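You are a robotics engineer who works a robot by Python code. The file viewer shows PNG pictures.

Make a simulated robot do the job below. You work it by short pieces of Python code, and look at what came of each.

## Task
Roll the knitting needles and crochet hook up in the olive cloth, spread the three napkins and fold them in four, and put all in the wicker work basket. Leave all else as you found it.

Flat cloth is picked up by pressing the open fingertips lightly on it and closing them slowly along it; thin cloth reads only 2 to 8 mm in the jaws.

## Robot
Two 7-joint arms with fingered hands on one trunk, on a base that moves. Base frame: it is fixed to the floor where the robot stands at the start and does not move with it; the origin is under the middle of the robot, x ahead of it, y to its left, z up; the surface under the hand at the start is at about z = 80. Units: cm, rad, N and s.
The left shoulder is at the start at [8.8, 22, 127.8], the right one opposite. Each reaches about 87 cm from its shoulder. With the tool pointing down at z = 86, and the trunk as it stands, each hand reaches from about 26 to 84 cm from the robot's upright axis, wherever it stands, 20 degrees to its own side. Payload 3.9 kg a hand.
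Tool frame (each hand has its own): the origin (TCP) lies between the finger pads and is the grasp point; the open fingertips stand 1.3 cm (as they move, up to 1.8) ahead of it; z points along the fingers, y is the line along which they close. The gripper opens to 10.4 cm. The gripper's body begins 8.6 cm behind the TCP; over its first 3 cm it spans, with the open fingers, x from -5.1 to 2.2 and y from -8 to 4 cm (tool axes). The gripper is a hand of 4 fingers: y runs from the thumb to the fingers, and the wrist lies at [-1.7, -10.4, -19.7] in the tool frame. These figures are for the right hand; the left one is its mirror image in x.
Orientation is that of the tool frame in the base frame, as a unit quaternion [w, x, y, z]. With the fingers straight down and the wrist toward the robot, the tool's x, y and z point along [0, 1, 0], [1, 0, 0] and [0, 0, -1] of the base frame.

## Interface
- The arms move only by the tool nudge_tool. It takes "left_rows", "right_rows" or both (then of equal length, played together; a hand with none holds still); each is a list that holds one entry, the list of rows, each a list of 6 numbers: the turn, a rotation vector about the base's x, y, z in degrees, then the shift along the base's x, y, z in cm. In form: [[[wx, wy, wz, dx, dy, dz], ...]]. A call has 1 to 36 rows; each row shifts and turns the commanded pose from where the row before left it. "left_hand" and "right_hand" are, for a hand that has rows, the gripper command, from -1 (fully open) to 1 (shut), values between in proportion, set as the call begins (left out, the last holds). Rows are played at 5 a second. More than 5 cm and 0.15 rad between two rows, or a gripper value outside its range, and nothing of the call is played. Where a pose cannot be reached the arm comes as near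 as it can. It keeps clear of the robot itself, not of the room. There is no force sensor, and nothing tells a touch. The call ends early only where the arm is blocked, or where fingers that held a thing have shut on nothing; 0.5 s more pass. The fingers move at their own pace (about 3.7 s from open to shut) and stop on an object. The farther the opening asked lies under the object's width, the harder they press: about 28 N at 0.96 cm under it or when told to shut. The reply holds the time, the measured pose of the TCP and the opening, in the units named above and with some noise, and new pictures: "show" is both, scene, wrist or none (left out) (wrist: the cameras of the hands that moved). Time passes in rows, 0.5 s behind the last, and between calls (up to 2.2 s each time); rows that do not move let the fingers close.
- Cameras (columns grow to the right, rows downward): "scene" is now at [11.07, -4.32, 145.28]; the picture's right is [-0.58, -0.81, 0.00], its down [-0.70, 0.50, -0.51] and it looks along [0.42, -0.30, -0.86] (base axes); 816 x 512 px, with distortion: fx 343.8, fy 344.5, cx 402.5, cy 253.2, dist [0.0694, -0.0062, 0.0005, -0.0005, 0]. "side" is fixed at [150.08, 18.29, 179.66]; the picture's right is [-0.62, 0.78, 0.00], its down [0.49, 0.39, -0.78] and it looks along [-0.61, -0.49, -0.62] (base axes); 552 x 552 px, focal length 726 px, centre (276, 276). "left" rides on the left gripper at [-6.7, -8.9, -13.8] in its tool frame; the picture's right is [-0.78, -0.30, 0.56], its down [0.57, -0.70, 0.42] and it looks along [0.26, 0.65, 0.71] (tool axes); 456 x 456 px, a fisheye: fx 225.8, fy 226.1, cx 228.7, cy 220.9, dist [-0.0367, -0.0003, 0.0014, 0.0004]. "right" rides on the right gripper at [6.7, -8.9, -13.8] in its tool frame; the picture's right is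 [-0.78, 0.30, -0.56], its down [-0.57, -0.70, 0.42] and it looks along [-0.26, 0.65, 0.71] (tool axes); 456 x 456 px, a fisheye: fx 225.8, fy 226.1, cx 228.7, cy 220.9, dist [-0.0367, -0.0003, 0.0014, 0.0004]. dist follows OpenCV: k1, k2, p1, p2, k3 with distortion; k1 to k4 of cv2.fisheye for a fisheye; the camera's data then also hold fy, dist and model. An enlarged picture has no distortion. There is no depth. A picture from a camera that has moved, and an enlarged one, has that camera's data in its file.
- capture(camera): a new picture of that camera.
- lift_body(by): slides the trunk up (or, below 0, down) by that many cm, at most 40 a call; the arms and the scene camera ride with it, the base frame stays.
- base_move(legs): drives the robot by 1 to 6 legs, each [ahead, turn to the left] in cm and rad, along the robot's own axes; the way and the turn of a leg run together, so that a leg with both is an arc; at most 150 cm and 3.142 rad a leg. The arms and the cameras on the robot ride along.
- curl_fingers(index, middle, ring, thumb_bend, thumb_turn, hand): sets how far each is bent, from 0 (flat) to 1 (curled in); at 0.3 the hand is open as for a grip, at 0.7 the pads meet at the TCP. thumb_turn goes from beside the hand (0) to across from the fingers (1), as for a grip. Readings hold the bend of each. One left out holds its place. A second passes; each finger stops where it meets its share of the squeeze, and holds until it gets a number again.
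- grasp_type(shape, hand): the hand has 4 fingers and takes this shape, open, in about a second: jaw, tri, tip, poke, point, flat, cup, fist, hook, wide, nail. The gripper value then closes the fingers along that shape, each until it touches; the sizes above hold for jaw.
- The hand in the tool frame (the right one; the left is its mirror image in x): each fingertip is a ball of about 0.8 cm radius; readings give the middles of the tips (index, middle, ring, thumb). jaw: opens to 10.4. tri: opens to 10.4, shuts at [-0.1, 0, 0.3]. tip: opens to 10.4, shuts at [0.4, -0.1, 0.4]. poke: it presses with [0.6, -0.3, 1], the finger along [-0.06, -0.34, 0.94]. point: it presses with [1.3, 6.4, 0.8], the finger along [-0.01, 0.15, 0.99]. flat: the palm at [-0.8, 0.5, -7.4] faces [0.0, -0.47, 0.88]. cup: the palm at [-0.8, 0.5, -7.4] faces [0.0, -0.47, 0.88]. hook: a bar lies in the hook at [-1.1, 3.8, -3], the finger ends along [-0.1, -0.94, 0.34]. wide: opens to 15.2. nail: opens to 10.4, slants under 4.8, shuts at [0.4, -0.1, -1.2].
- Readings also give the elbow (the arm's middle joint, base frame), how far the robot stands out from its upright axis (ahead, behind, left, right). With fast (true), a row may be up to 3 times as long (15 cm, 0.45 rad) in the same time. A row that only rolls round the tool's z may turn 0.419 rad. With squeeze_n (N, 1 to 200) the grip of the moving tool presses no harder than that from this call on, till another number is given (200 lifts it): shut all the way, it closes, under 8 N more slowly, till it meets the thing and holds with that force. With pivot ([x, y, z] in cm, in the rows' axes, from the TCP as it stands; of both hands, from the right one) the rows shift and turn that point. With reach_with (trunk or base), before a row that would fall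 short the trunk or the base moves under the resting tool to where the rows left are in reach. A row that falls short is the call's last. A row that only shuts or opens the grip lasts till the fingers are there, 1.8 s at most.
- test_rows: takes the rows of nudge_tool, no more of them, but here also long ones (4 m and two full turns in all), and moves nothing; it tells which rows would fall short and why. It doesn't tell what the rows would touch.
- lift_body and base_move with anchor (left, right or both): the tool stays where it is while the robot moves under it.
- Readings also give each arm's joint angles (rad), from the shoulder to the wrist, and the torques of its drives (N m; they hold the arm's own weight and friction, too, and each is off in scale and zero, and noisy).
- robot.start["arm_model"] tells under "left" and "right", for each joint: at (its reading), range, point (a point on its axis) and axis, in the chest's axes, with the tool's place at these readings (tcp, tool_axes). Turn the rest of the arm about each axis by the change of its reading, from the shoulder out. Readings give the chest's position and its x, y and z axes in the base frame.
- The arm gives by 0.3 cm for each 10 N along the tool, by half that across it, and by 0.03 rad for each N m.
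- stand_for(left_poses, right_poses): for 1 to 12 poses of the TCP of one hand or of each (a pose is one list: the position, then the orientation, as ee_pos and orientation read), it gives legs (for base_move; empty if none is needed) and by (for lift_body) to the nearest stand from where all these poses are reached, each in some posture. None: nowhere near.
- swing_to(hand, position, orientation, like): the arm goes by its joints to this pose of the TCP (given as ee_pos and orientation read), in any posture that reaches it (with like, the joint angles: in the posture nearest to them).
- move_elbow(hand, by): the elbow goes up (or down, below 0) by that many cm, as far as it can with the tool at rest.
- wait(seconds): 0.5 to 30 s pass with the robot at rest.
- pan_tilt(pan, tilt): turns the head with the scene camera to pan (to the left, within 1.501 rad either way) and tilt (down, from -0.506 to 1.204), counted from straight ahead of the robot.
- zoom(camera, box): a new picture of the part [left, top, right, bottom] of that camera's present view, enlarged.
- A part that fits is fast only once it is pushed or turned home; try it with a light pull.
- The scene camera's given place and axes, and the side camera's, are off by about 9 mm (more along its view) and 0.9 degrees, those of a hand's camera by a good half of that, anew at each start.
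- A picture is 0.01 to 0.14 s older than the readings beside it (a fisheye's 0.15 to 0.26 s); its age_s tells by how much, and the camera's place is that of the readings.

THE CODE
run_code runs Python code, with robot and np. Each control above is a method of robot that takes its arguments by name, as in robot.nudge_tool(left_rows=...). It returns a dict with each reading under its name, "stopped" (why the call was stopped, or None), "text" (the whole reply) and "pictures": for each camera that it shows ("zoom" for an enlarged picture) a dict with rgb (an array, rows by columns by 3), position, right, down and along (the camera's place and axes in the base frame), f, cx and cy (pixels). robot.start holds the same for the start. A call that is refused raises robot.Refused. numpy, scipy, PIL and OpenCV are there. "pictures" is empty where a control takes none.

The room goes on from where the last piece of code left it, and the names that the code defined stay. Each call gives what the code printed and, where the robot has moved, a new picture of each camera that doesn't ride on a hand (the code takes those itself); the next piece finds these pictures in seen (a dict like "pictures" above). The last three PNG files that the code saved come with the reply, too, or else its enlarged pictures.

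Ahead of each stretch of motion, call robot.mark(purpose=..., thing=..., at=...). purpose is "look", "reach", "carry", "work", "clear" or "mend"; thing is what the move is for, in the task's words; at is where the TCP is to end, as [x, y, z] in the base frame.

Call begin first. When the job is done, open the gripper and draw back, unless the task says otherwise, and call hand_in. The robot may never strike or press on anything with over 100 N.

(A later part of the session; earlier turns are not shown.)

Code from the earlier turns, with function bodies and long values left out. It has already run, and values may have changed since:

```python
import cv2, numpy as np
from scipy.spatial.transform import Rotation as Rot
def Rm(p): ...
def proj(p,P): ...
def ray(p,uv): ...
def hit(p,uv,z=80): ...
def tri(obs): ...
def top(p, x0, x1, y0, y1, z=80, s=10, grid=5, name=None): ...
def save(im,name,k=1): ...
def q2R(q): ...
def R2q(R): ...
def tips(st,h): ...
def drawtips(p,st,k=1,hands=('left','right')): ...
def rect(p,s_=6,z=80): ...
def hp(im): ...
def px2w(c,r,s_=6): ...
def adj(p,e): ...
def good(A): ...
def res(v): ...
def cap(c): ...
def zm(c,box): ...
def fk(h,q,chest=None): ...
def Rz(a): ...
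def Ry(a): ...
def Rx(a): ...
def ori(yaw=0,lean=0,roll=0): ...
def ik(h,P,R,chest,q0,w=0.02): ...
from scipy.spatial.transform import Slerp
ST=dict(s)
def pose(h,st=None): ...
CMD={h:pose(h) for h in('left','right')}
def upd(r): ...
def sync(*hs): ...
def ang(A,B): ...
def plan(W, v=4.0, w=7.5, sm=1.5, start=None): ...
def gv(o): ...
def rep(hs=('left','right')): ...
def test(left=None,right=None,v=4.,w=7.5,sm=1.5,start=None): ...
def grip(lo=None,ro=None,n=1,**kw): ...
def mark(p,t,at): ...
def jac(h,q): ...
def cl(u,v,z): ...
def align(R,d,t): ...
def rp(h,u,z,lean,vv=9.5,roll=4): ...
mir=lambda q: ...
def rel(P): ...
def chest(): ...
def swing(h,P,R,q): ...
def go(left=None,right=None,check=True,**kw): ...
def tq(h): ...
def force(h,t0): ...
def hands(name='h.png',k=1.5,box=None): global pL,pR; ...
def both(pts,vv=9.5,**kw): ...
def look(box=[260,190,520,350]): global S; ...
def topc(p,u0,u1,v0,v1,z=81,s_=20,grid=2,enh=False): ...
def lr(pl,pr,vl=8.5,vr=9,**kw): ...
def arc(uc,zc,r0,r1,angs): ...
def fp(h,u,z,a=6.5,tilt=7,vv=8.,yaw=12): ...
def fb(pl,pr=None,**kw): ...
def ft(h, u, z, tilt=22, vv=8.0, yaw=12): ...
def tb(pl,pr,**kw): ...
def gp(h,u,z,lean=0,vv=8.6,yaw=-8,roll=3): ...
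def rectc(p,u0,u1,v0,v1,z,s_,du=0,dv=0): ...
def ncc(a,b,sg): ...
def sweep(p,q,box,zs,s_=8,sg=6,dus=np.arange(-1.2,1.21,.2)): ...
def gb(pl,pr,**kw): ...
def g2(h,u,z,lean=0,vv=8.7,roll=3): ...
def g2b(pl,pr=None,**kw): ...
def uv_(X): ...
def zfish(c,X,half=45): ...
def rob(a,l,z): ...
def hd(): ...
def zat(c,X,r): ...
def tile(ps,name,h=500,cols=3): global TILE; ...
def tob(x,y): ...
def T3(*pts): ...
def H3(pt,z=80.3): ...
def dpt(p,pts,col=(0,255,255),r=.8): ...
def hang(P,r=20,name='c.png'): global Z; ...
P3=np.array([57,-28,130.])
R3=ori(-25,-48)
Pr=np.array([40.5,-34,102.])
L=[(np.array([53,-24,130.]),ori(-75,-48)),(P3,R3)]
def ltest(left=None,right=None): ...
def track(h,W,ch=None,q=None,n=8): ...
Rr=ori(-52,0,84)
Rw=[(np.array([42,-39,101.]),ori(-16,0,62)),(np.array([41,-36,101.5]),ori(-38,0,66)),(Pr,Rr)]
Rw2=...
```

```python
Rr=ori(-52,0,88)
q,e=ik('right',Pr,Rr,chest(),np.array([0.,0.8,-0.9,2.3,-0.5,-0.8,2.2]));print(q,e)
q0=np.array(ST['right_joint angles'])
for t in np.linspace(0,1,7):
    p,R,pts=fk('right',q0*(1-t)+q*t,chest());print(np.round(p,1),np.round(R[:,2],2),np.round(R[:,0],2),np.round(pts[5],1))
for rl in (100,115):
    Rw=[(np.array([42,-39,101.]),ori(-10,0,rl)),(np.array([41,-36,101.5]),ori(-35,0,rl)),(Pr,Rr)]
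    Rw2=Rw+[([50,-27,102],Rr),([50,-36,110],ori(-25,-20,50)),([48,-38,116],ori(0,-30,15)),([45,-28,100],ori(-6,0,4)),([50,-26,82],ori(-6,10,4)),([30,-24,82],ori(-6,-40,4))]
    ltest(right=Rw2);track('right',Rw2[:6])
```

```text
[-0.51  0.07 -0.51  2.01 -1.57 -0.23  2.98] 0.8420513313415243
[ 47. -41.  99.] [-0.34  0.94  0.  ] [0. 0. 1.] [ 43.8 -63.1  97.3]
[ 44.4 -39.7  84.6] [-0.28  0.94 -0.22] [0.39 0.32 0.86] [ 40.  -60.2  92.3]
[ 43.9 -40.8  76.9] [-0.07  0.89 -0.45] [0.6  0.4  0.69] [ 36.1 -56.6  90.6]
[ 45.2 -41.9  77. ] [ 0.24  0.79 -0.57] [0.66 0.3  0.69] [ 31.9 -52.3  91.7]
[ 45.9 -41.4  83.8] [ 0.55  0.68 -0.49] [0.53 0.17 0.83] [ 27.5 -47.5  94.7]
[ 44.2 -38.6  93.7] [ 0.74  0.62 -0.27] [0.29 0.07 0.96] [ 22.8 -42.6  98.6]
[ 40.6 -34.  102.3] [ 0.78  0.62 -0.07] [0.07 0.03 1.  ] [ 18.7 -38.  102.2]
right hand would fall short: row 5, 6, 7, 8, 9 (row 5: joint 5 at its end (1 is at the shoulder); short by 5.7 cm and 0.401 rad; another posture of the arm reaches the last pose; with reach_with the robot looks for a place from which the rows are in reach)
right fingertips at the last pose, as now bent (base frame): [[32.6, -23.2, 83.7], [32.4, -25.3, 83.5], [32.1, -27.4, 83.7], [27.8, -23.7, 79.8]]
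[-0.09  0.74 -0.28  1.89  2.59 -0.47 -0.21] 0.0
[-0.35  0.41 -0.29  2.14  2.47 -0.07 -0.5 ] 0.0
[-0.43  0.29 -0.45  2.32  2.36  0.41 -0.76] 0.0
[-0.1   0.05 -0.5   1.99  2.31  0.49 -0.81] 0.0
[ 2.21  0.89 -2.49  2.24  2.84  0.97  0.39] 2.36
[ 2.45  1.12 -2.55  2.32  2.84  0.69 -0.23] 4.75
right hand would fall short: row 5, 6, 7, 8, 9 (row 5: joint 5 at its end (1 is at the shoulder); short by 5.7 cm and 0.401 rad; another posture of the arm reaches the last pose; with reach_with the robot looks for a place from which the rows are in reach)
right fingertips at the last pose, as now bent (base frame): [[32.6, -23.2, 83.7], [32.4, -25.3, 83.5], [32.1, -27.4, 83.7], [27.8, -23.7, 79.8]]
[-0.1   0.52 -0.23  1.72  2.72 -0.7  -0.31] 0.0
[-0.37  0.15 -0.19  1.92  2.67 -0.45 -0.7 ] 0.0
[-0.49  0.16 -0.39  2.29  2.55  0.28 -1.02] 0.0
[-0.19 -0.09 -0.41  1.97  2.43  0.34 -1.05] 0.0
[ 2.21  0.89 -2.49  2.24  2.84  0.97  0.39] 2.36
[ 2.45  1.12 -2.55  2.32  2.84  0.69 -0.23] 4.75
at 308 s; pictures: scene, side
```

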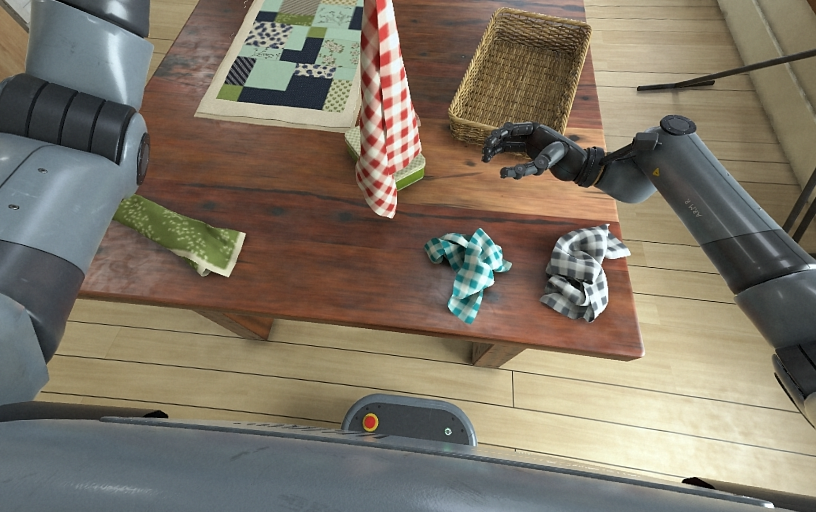

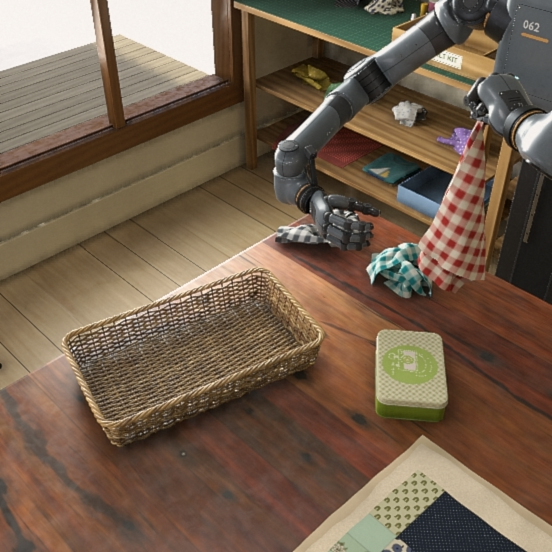

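```python
Rw=[(np.array([42,-39,101.]),ori(-16,0,89)),(Pr,Rr)]
for mid in ([([50,-38,106],ori(0,0,85)),([48,-42,110],ori(15,-10,45)),([46,-42,112],ori(0,-20,4))],
            [([50,-38,106],ori(10,0,85)),([48,-42,108],ori(25,0,45)),([46,-42,108],ori(15,0,4))],
            [([50,-38,106],ori(-10,-20,70)),([48,-42,110],ori(10,-30,35)),([46,-42,112],ori(5,-30,4))]):
    Rw2=Rw+[([50,-27,102],Rr)]+mid+[([45,-28,100],ori(-6,0,4)),([50,-26,82],ori(-6,10,4)),([30,-24,82],ori(-6,-40,4))]
    ltest(right=Rw2);track('right',Rw2)
```

```text
every row is in reach
right fingertips at the last pose, as now bent (base frame): [[32.6, -23.2, 83.7], [32.4, -25.3, 83.5], [32.1, -27.4, 83.7], [27.8, -23.7, 79.8]]
[-0.07  0.94 -0.38  2.08  2.49 -0.14 -0.12] 0.0
[-0.24  0.54 -0.6   2.34  2.22  0.68 -0.44] 0.0
[ 0.08  0.28 -0.66  2.01  2.27  0.73 -0.53] 0.0
[ 0.57  1.11 -0.75  1.74  2.82 -0.4  -0.14] 0.0
[ 1.09  1.48 -1.16  2.01  2.29 -0.39  0.12] 0.0
[ 1.01  1.41 -1.17  2.44  0.4  -1.07  1.54] 0.0
[ 1.12  0.77 -1.35  2.1   0.57 -1.43  1.66] 0.0
[ 1.01  0.45 -1.5   1.46  0.6  -1.07  1.54] 0.0
[ 0.64  0.39 -1.98  1.66 -0.76 -1.73  2.21] 0.0
every row is in reach
right fingertips at the last pose, as now bent (base frame): [[32.6, -23.2, 83.7], [32.4, -25.3, 83.5], [32.1, -27.4, 83.7], [27.8, -23.7, 79.8]]
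[-0.07  0.94 -0.38  2.08  2.49 -0.14 -0.12] 0.0
[-0.24  0.54 -0.6   2.34  2.22  0.68 -0.44] 0.0
[ 0.08  0.28 -0.66  2.01  2.27  0.73 -0.53] 0.0
[ 0.65  1.05 -0.78  1.57  2.79 -0.66 -0.13] 0.0
[ 1.05  1.31 -1.06  1.79  2.28 -0.76  0.09] 0.0
[ 1.26  1.39 -1.32  2.27  1.06 -0.91  1.03] 0.0
[ 1.23  0.81 -1.46  2.12  0.62 -1.36  1.74] 0.0
[ 1.09  0.47 -1.59  1.47  0.65 -1.02  1.61] 0.0
[ 0.73  0.36 -2.06  1.68 -0.67 -1.79  2.27] 0.0
right hand would fall short: row 6, 7, 8, 9 (row 6: joint 3, 5 at its end (1 is at the shoulder); short by 1.5 cm and 0.279 rad; another posture of the arm reaches the last pose; with reach_with the robot looks for a place from which the rows are in reach)
right fingertips at the last pose, as now bent (base frame): [[32.6, -23.2, 83.7], [32.4, -25.3, 83.5], [32.1, -27.4, 83.7], [27.8, -23.7, 79.8]]
[-0.07  0.94 -0.38  2.08  2.49 -0.14 -0.12] 0.0
[-0.24  0.54 -0.6   2.34  2.22  0.68 -0.44] 0.0
[ 0.08  0.28 -0.66  2.01  2.27  0.73 -0.53] 0.0
[ 0.45  1.15 -0.67  1.96  2.75 -0.03 -0.5 ] 0.0
[ 1.25  1.58 -1.4   2.16  2.84  0.07 -0.67] 0.01
[ 2.32  1.26 -2.55  2.41  2.84  0.8  -0.56] 4.78
[ 2.89 -0.38 -2.55  2.02  2.84  0.16  1.38] 1.9
[ 1.77  0.2  -2.46  1.5   0.96 -0.44  2.3 ] 0.0
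[ 1.35 -0.08 -2.55  1.82  0.22 -1.97  2.95] 0.0
at 308 s; pictures: scene, side
```

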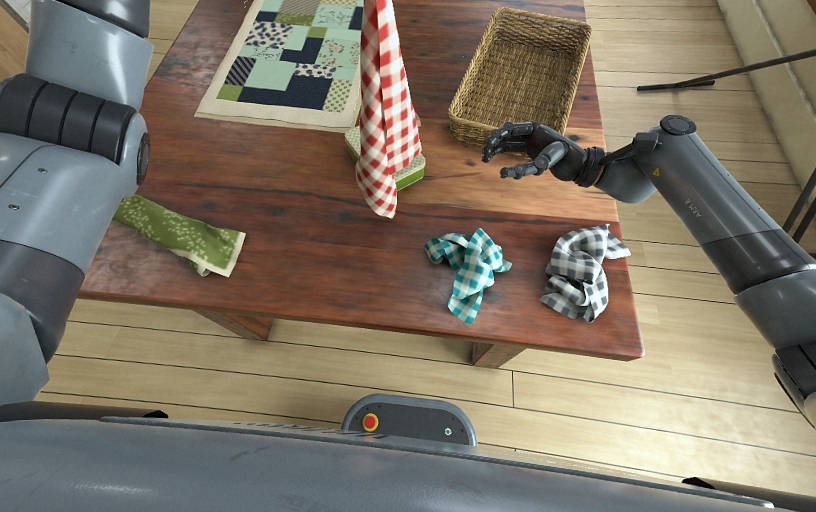

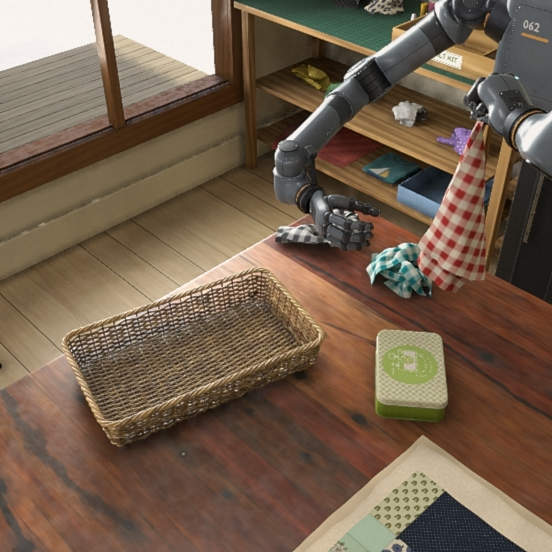

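```python
P3=np.array([56,-26,130.]);R3=ori(-12,-48)
Pr=np.array([42.5,-37,102.]);Rr=ori(-35,0,88)
L=[(np.array([52,-23.5,130.]),ori(-70,-48)),(P3,R3)];Rw=[(np.array([43.5,-40,101.]),ori(-8,0,89)),(Pr,Rr)]
mark('reach','red napkin',Pr)
go(left=L,right=Rw,w=6,sm=3,ro=3.6,post=4)
c=[53,-26,101]
tile([zat('scene',c,12),zat('side',c,13),zat('right',c,12),zat('left',c,12)],'c.png',h=640,cols=2)
print(np.array(ST['left_fingertips']))
```

```text
left [ 55.98 -25.98 129.97] err [-0.02  0.02 -0.03] 0.2 gap 0.0 lowtip 128.37 q [ 0.84  0.57 -0.62  2.11 -0.1  -1.33  0.95] elb [ 27.29   5.21 112.8 ]
right [ 42.53 -37.01 101.99] err [ 0.03 -0.01 -0.01] 0.2 gap 3.66 lowtip 98.02 q [-0.03  0.94 -0.56  2.27  2.43  0.44 -0.15] elb [ -3.21 -69.81 108.42]
[[-0.56 -1.22 -0.15]
 [ 1.12 -0.08 -5.83]
 [ 3.03 -0.5  -6.46]
 [ 0.65  0.26  0.  ]]
at 314 s; pictures: scene, side, c.png
```

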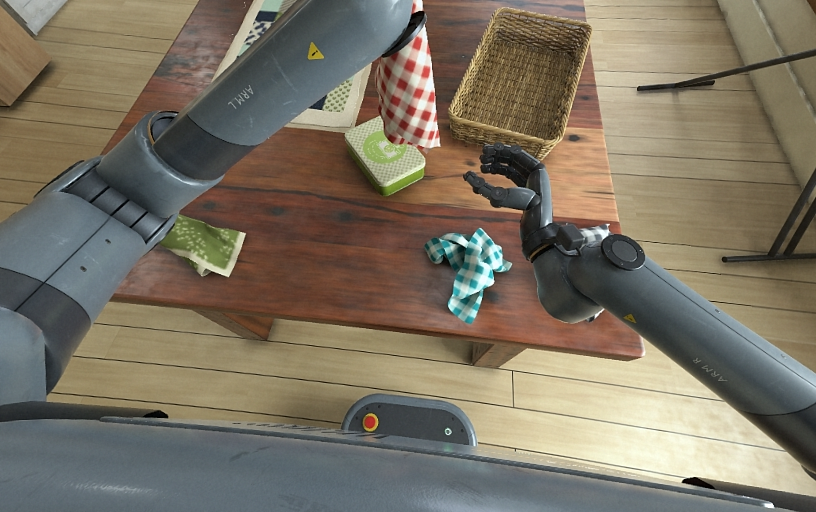

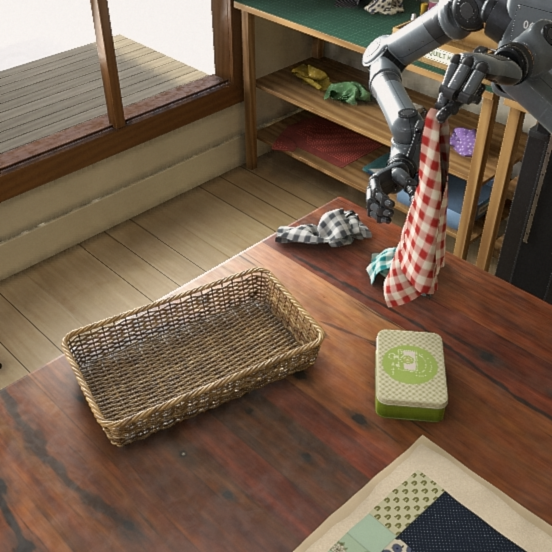

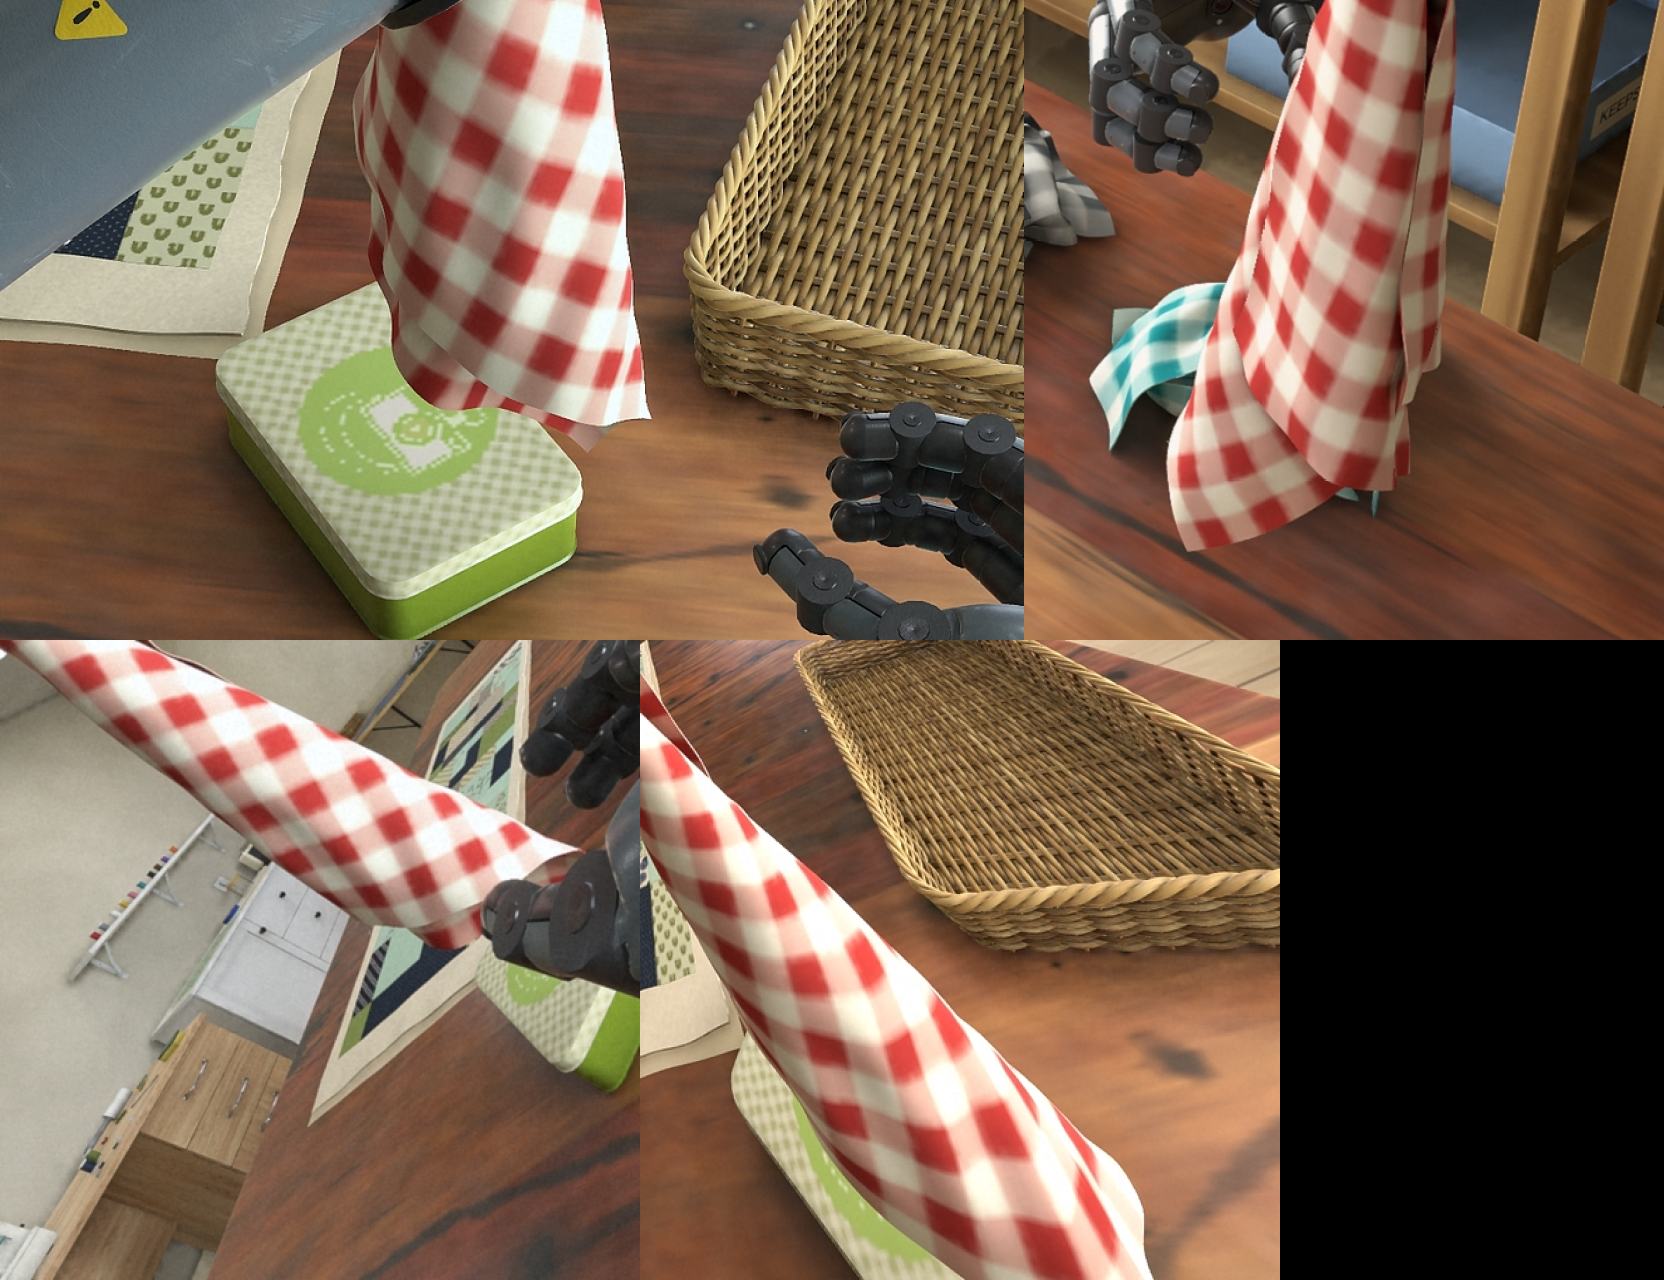

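```python
p,u=tob(650,418);B0=hit(p,u,100.6);print(B0)
c=B0+[0,1.5,1.5]
tile([zat('scene',c,7),zat('side',c,9),zat('right',c,6),zat('left',c,7)],'c.png',h=640,cols=2)
```

```text
[ 48.29 -30.89 100.6 ]
at 314 s; pictures: c.png
```

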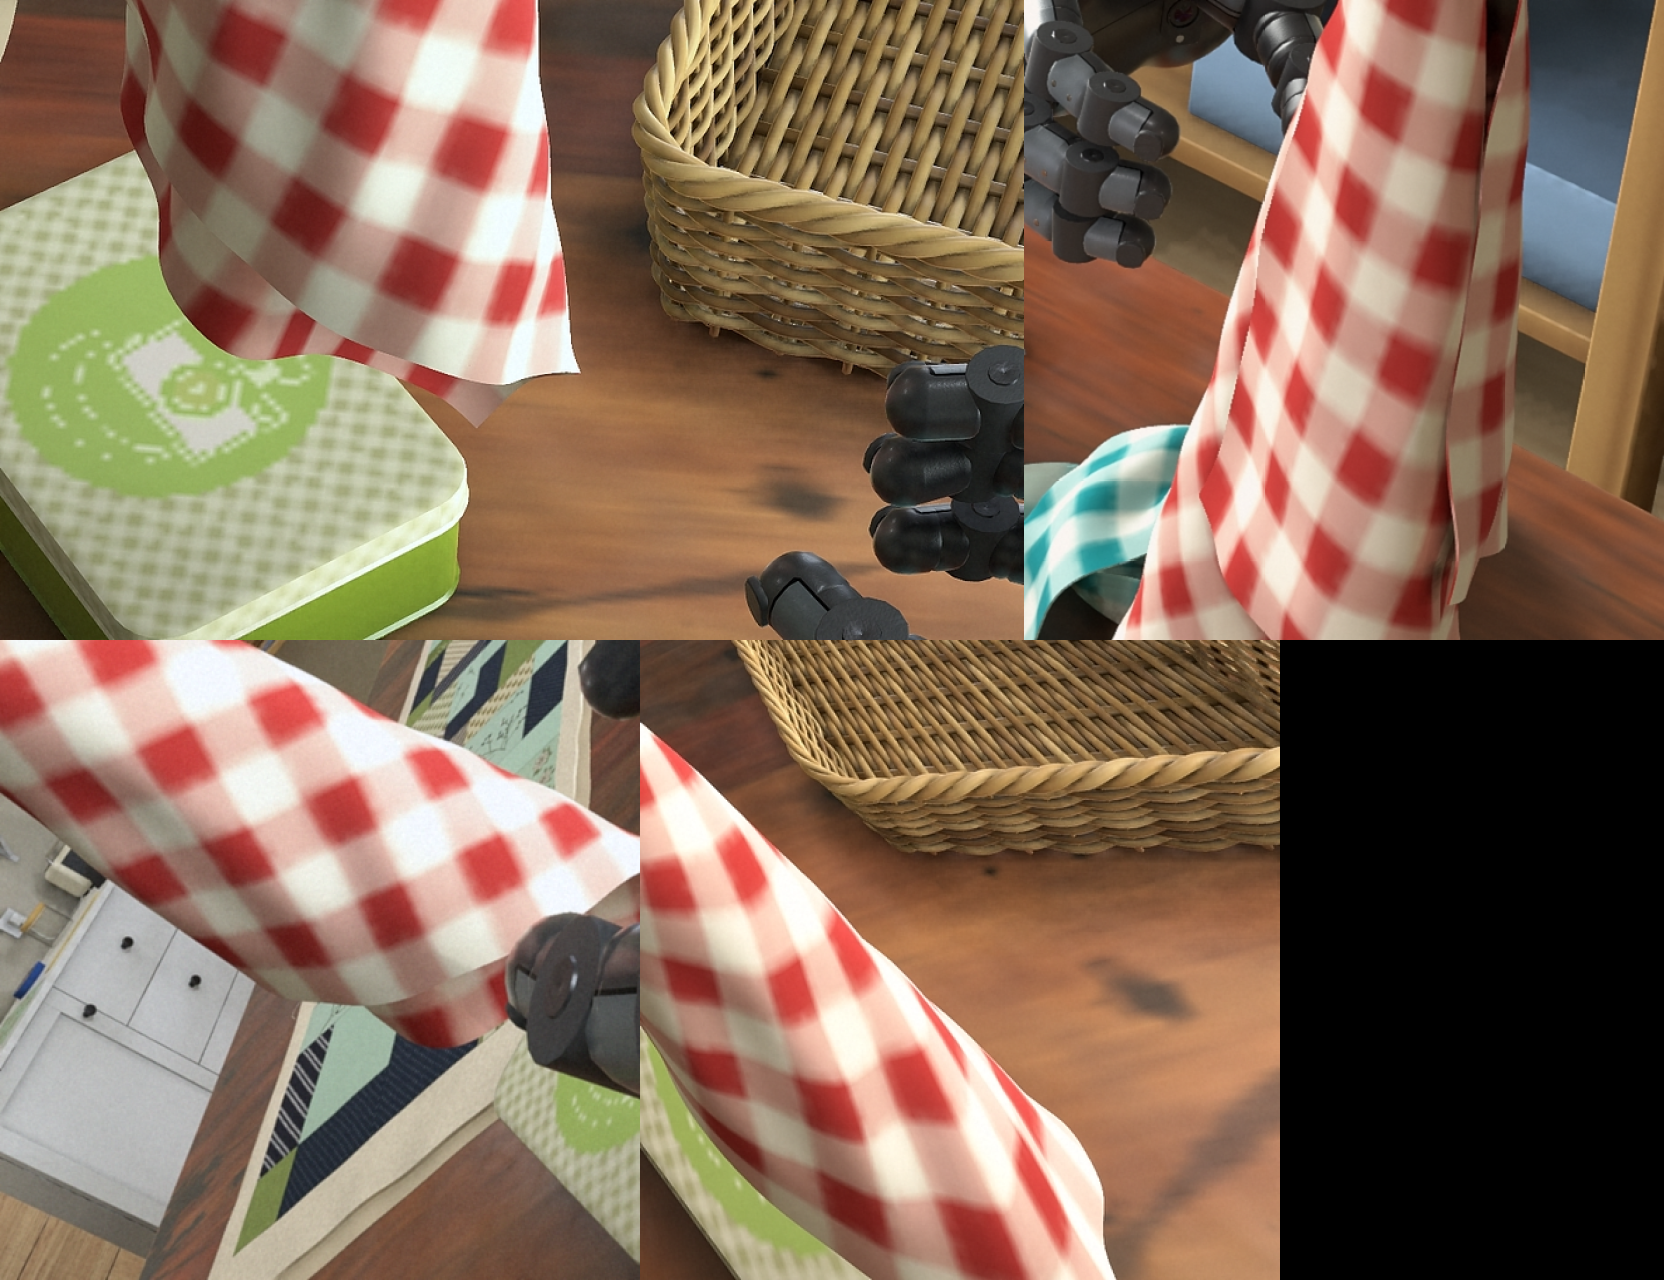

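```python
p,u=tob(579,372);c=hit(p,u,99)+[-1,2,1.5]
tile([zat('scene',c,6),zat('right',c,6),zat('left',c,8)],'c.png',h=640,cols=2)
```

```text
at 314 s; pictures: c.png
```

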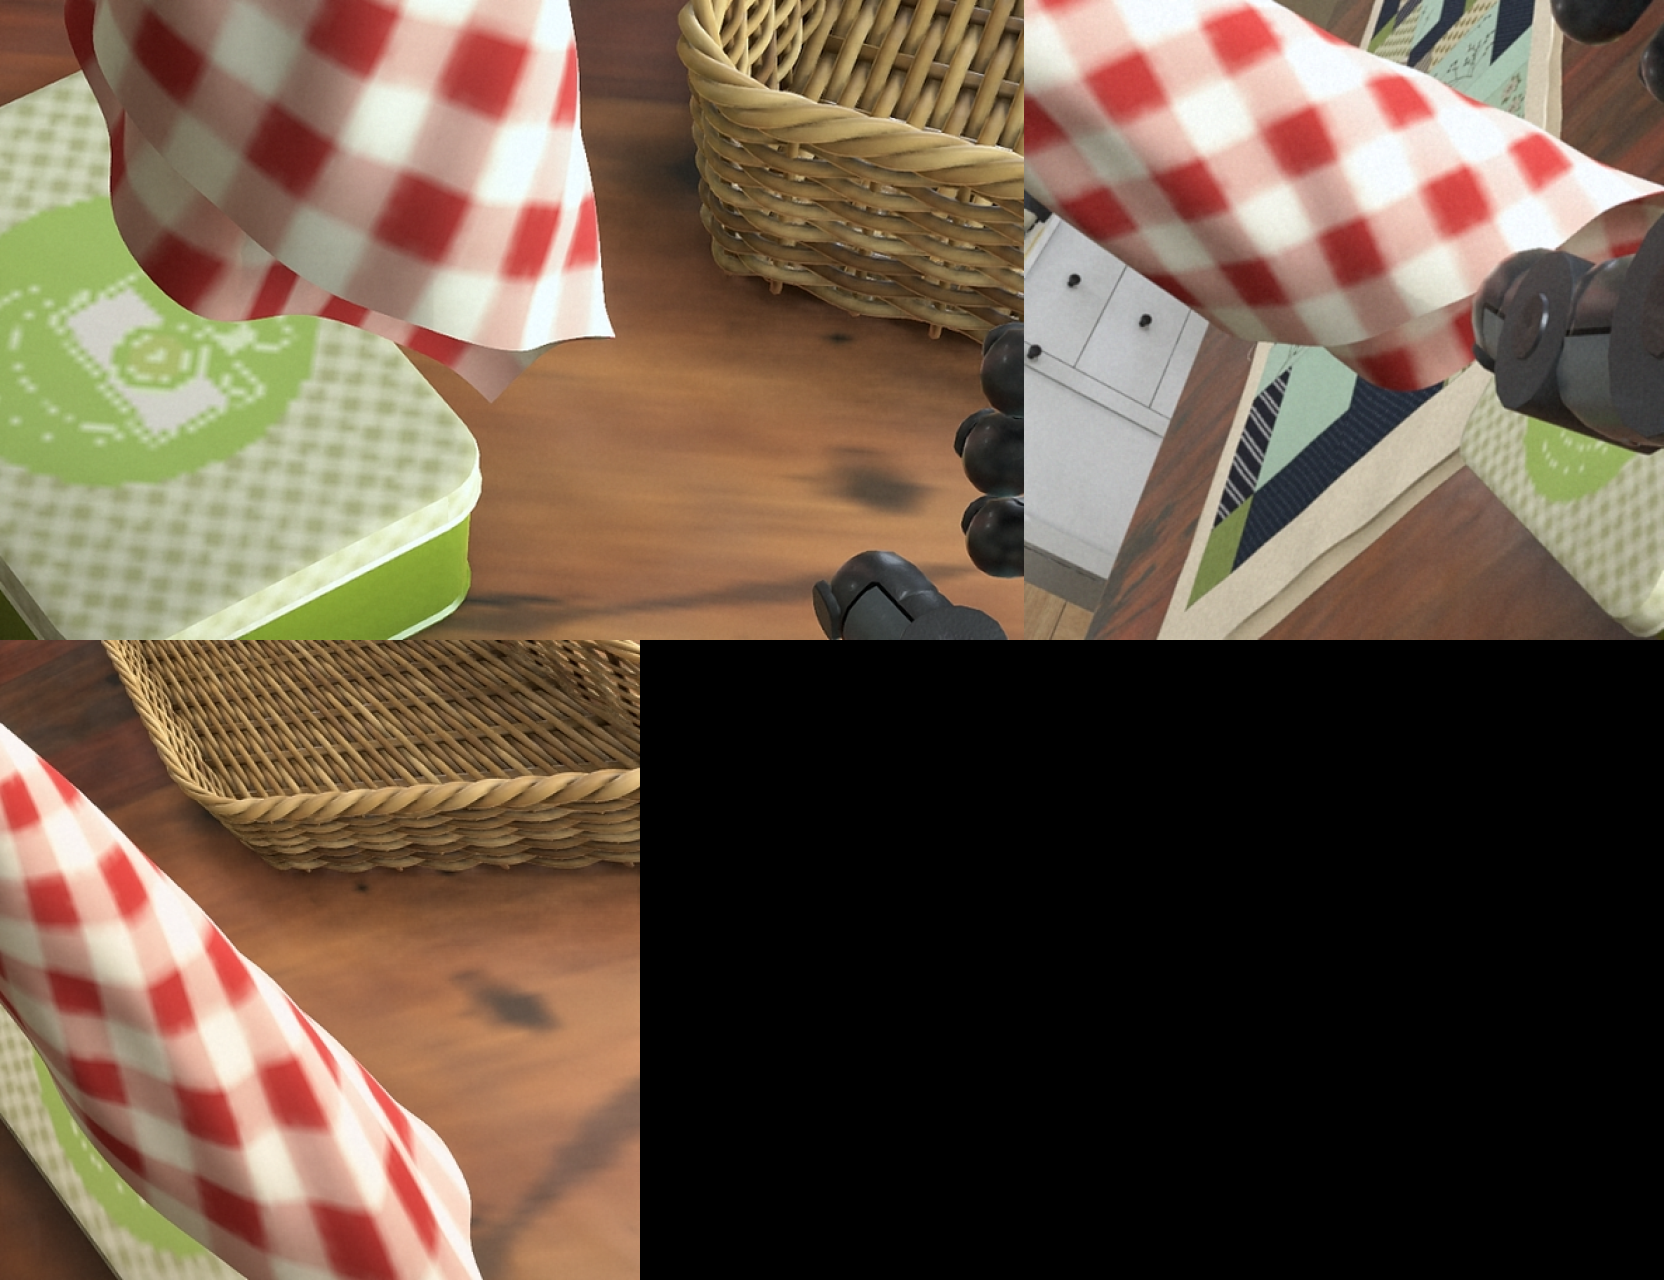

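```python
s=[(585,235),(535,243),(420,218),(287,155),(165,55)];r=[(1540,160),(1455,200),(1350,258),(1252,280)]
for off in(0,1):
    print(off)
    for a,b in zip(s[off:],r):print(T3(a,b))
print('B',T3((614,336),(1668,190)))
```

```text
0
(array([ 54.32, -30.94,  97.2 ]), [0.03, 0.03])
(array([ 52.21, -29.69,  99.09]), [0.01, 0.01])
(array([ 51.44, -27.32, 100.44]), [0.07, 0.07])
(array([ 52.03, -24.82, 101.65]), [0.06, 0.06])
1
(array([ 55.29, -30.2 ,  96.45]), [0.33, 0.33])
(array([ 55.03, -27.78,  97.55]), [0.42, 0.42])
(array([ 54.91, -24.84,  99.01]), [0.1, 0.1])
(array([ 55.58, -22.32, 100.71]), [0.12, 0.12])
Traceback (most recent call last):
  File "code107", line 5, in <module>
    print('B',T3((614,336),(1668,190)))
              ~~^^^^^^^^^^^^^^^^^^^^^^
  File "code80", line 28, in T3
    def T3(*pts): return tri([tob(*a) for a in pts])
                         ~~~^^^^^^^^^^^^^^^^^^^^^^^^
  File "code2", line 41, in tri
    for p,uv in obs:
        ^^^^
TypeError: cannot unpack non-iterable NoneType object
at 314 s; pictures: none, as the robot has not moved
```

```python
pts=[T3(a,b)[0] for a,b in zip(s,r)]
c=np.array([53,-28,101.])
Z=[zat('scene',c,11),zat('side',c,14),zat('right',c,10),zat('left',c,12)]
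tile([dpt(z,pts,r=.3) for z in Z],'c.png',h=760,cols=2)
```

```text
at 314 s; pictures: c.png
```

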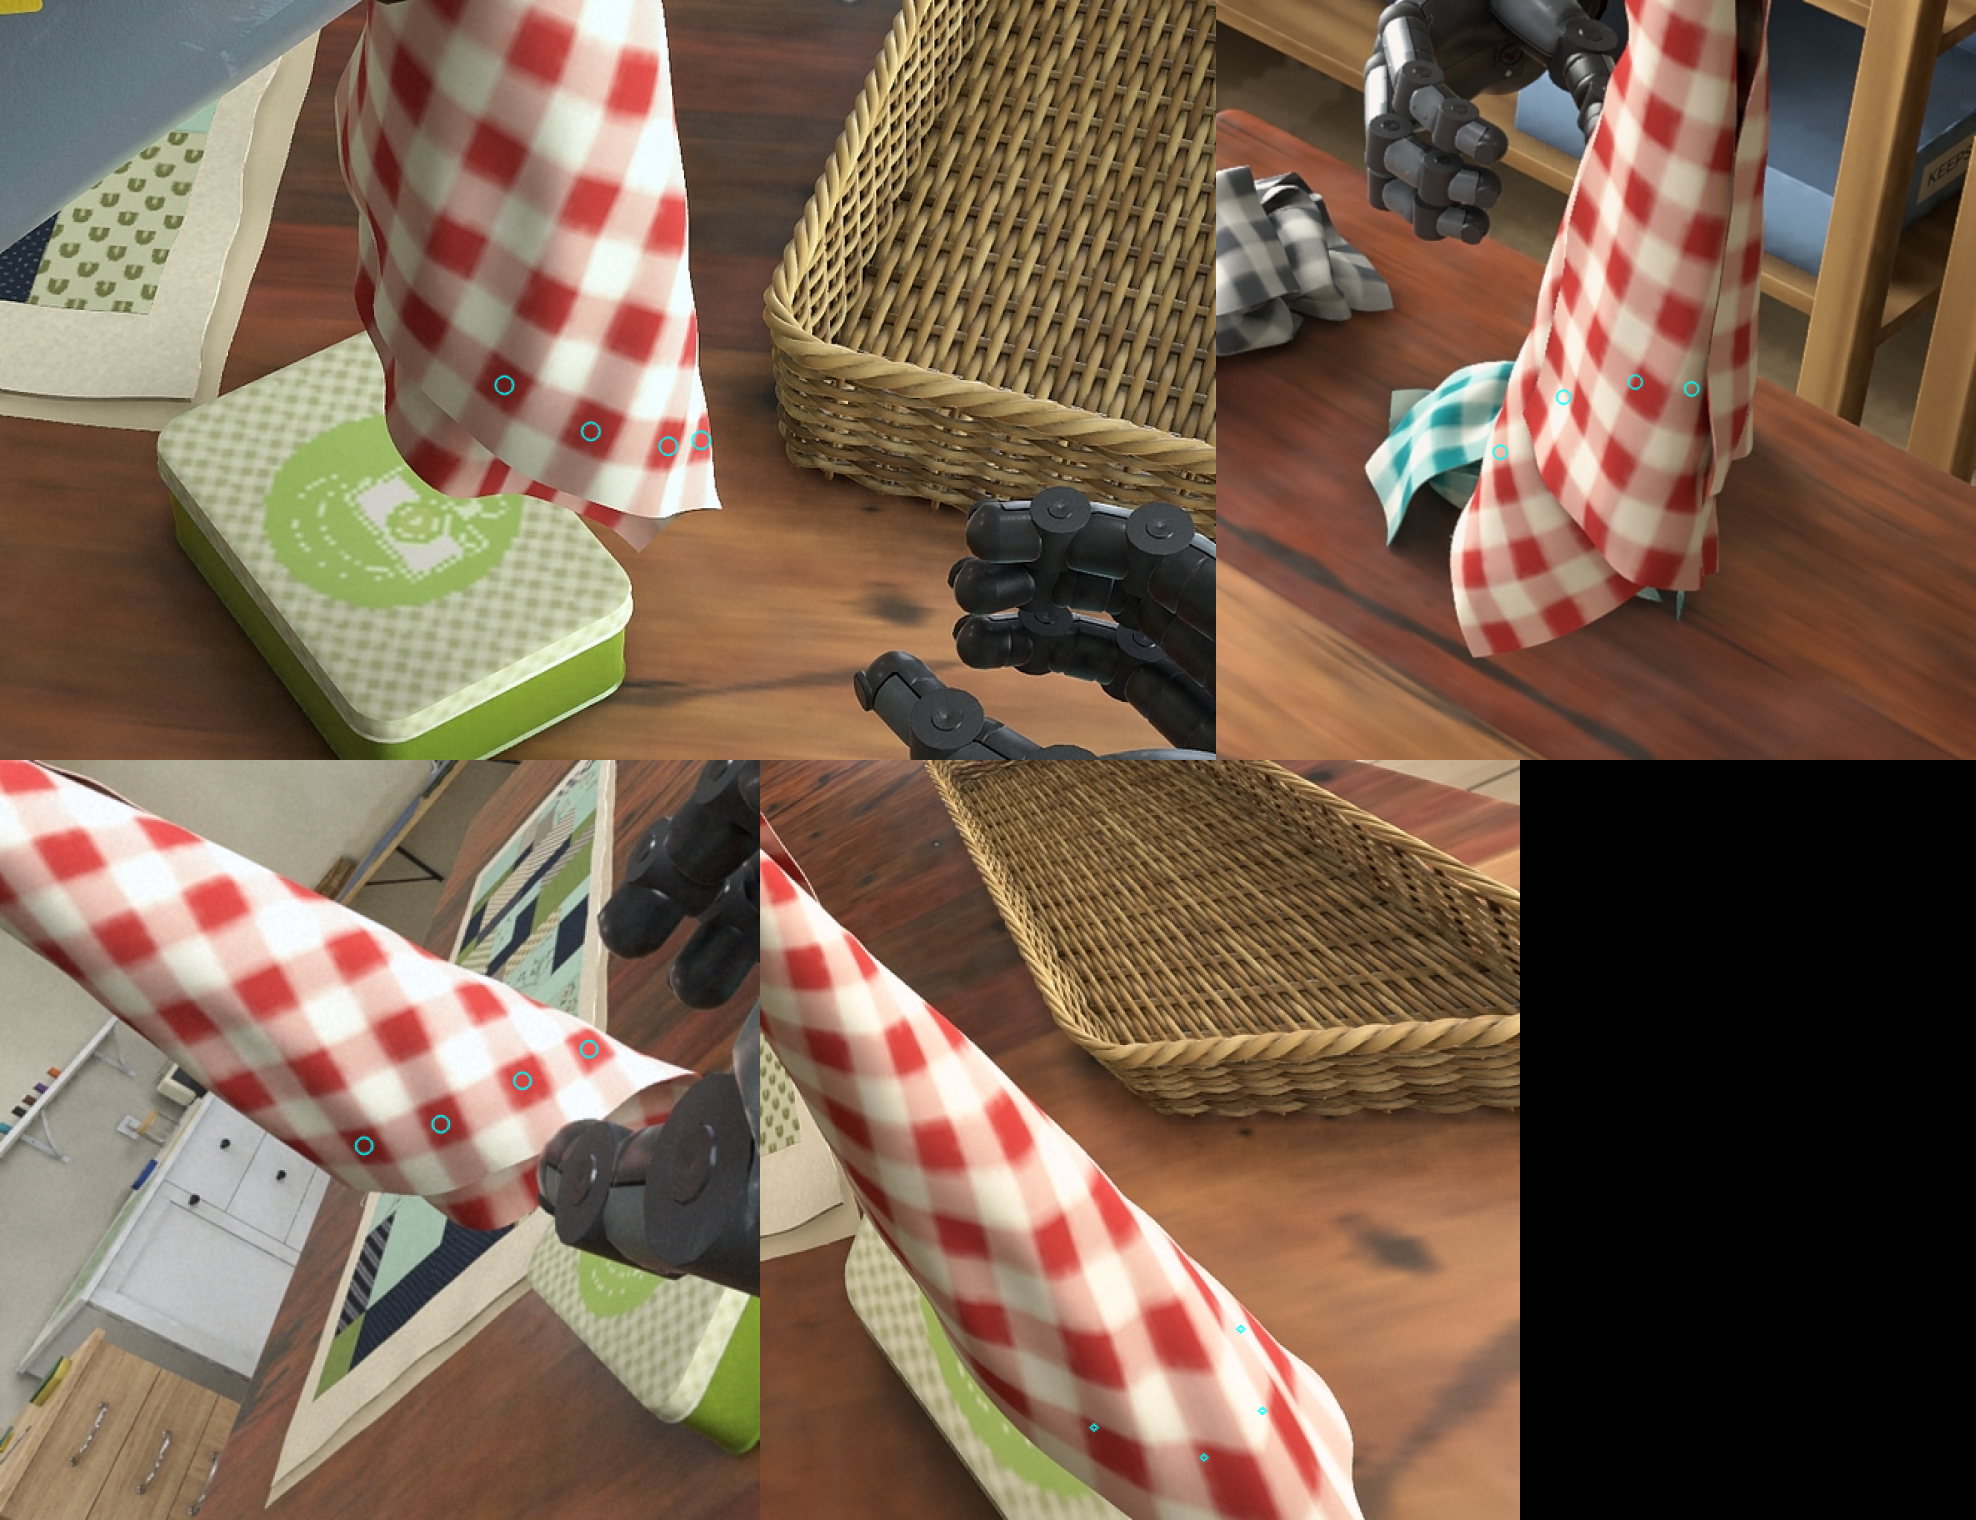

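```python
C0=T3((640,550),(1475,655));print(C0)
print('hem',T3((520,497),(1640,590)),T3((560,510),(1570,625)))
print('hem up',T3((720,508),(1452,570)))
P4=np.array([50,-22,139.]);R4=R3
Cn=C0[0]+P4-P3;print(Cn)
Pr=Cn+[2,-9,1.5];Rr=ori(15,0,100)
test(left=[(P4,R4)],right=[(Pr,Rr)])
```

```text
(array([ 56.92, -29.56,  89.69]), [0.04, 0.04])
hem (array([ 54.77, -24.86,  94.24]), [0.48, 0.48]) (array([ 56.09, -26.49,  92.4 ]), [0.18, 0.18])
hem up (array([ 56.04, -31.75,  92.4 ]), [0.3, 0.3])
[ 50.92 -25.56  98.69]
9 every row is in reach
left fingertips at the last pose, as now bent (base frame): [[49.0, -22.3, 138.3], [45.9, -20.0, 142.8], [45.6, -17.9, 143.0], [50.3, -21.4, 139.2]]
right fingertips at the last pose, as now bent (base frame): [[55.3, -33.6, 101.1], [55.3, -33.3, 99.2], [55.3, -33.3, 97.0], [50.3, -34.9, 100.2]]
at 314 s; pictures: scene, side
```

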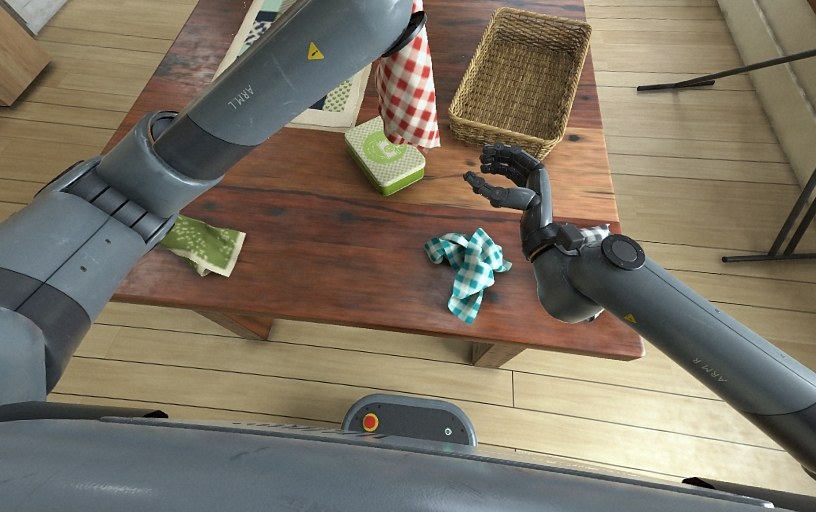

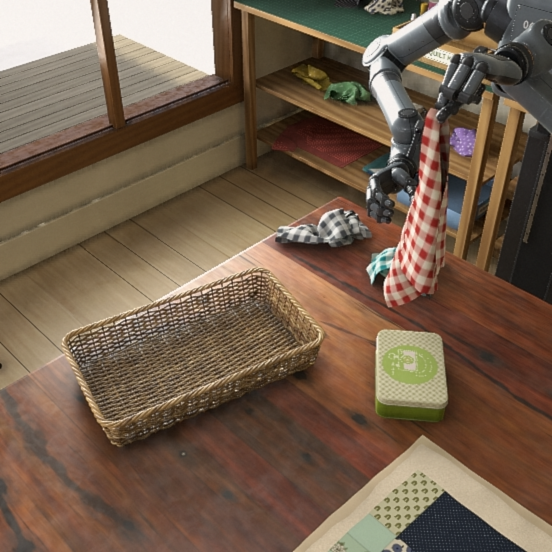

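```python
P4=np.array([54,-22,142.])
Cn=C0[0]+P4-P3
Rr=ori(10,0,120);Pr=Cn+[0,0,1.6]-8*Rr[:,2];print(Cn,Pr)
q,e=ik('right',Pr,Rr,chest(),ST['right_joint angles']);print(q,e,fk('right',q,chest())[2][3:])
post=[(Cn+[0,0,1.6],Rr),([50,-32,110],ori(5,0,85)),([48,-36,118],ori(15,-10,45)),([46,-36,125],ori(0,-20,4))]
ltest(right=[(Pr,Rr)]+post)
```

```text
[ 54.92 -25.56 101.69] [ 56.12 -32.38  99.29]
[ 0.69  0.19 -0.14  0.57  2.48 -1.27 -0.21] 0.0004160908159145733 [[ 19.11 -51.85 106.86]
 [ 28.42 -53.03 100.56]
 [ 48.64 -50.14  88.  ]
 [ 51.24 -45.82  90.2 ]]
every row is in reach
right fingertips at the last pose, as now bent (base frame): [[48.5, -35.0, 125.6], [48.6, -37.0, 125.4], [48.5, -39.2, 125.7], [43.6, -35.9, 123.8]]
at 314 s; pictures: scene, side
```

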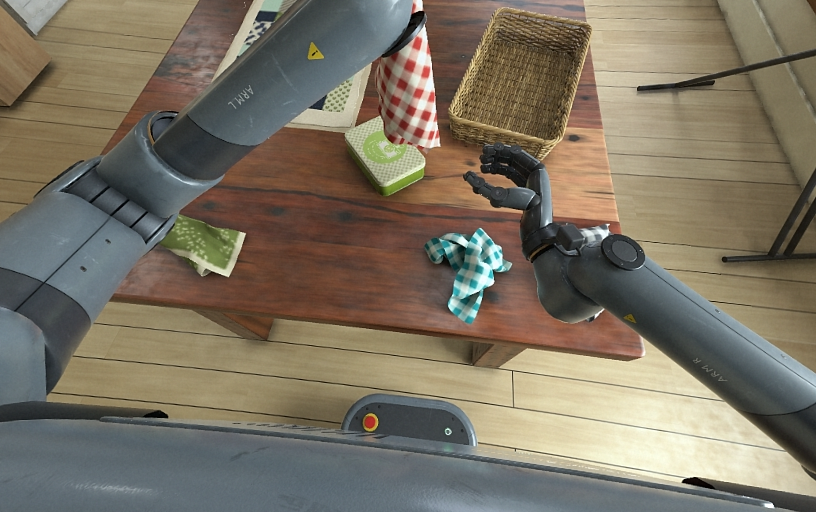

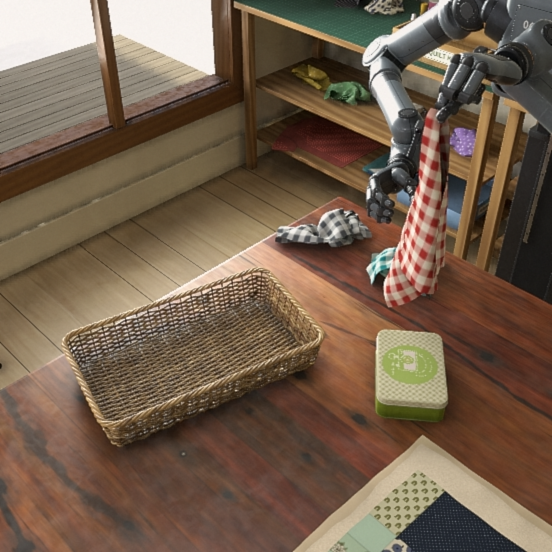

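```python
P4=np.array([50,-22,144.])
Cn=C0[0]+P4-P3
Rr=ori(10,0,110);Pr=Cn+[0,0,1.6]-8*Rr[:,2];print(Cn,Pr)
q,e=ik('right',Pr,Rr,chest(),ST['right_joint angles']);print(q,e,fk('right',q,chest())[2][3:])
mark('reach','red napkin',Pr)
go(left=[(np.array([54,-24,138.]),R3),(P4,R3)],right=[(np.array([47,-37,102.]),ori(-14,0,98)),(Pr,Rr)],v=2.5,w=6,sm=3,post=4)
c=Cn+[0,0,3]
tile([zat('scene',c,9),zat('side',c,10),zat('right',c,8)],'c.png',h=640,cols=2)
```

```text
[ 50.92 -25.56 103.69] [ 52.22 -32.96 102.55]
[ 0.47  0.49 -0.42  1.21  2.61 -0.92 -0.1 ] 0.00010790827567849347 [[ 12.54 -59.93 104.91]
 [ 23.36 -59.46 101.66]
 [ 45.04 -52.41  94.25]
 [ 47.58 -47.77  95.75]]
left [ 49.98 -22.   143.98] err [-0.02  0.   -0.02] 0.1 gap 0.0 lowtip 142.37 q [ 1.12  0.61 -0.39  2.21  0.23 -1.66  0.8 ] elb [ 31.09   4.   120.79]
right [ 52.25 -32.97 102.56] err [ 0.03 -0.01  0.01] 0.2 gap 3.66 lowtip 98.78 q [ 0.4   0.37 -0.26  1.26  2.37 -0.97  0.02] elb [ 11.3  -57.4  102.89]
at 317 s; pictures: scene, side, c.png
```

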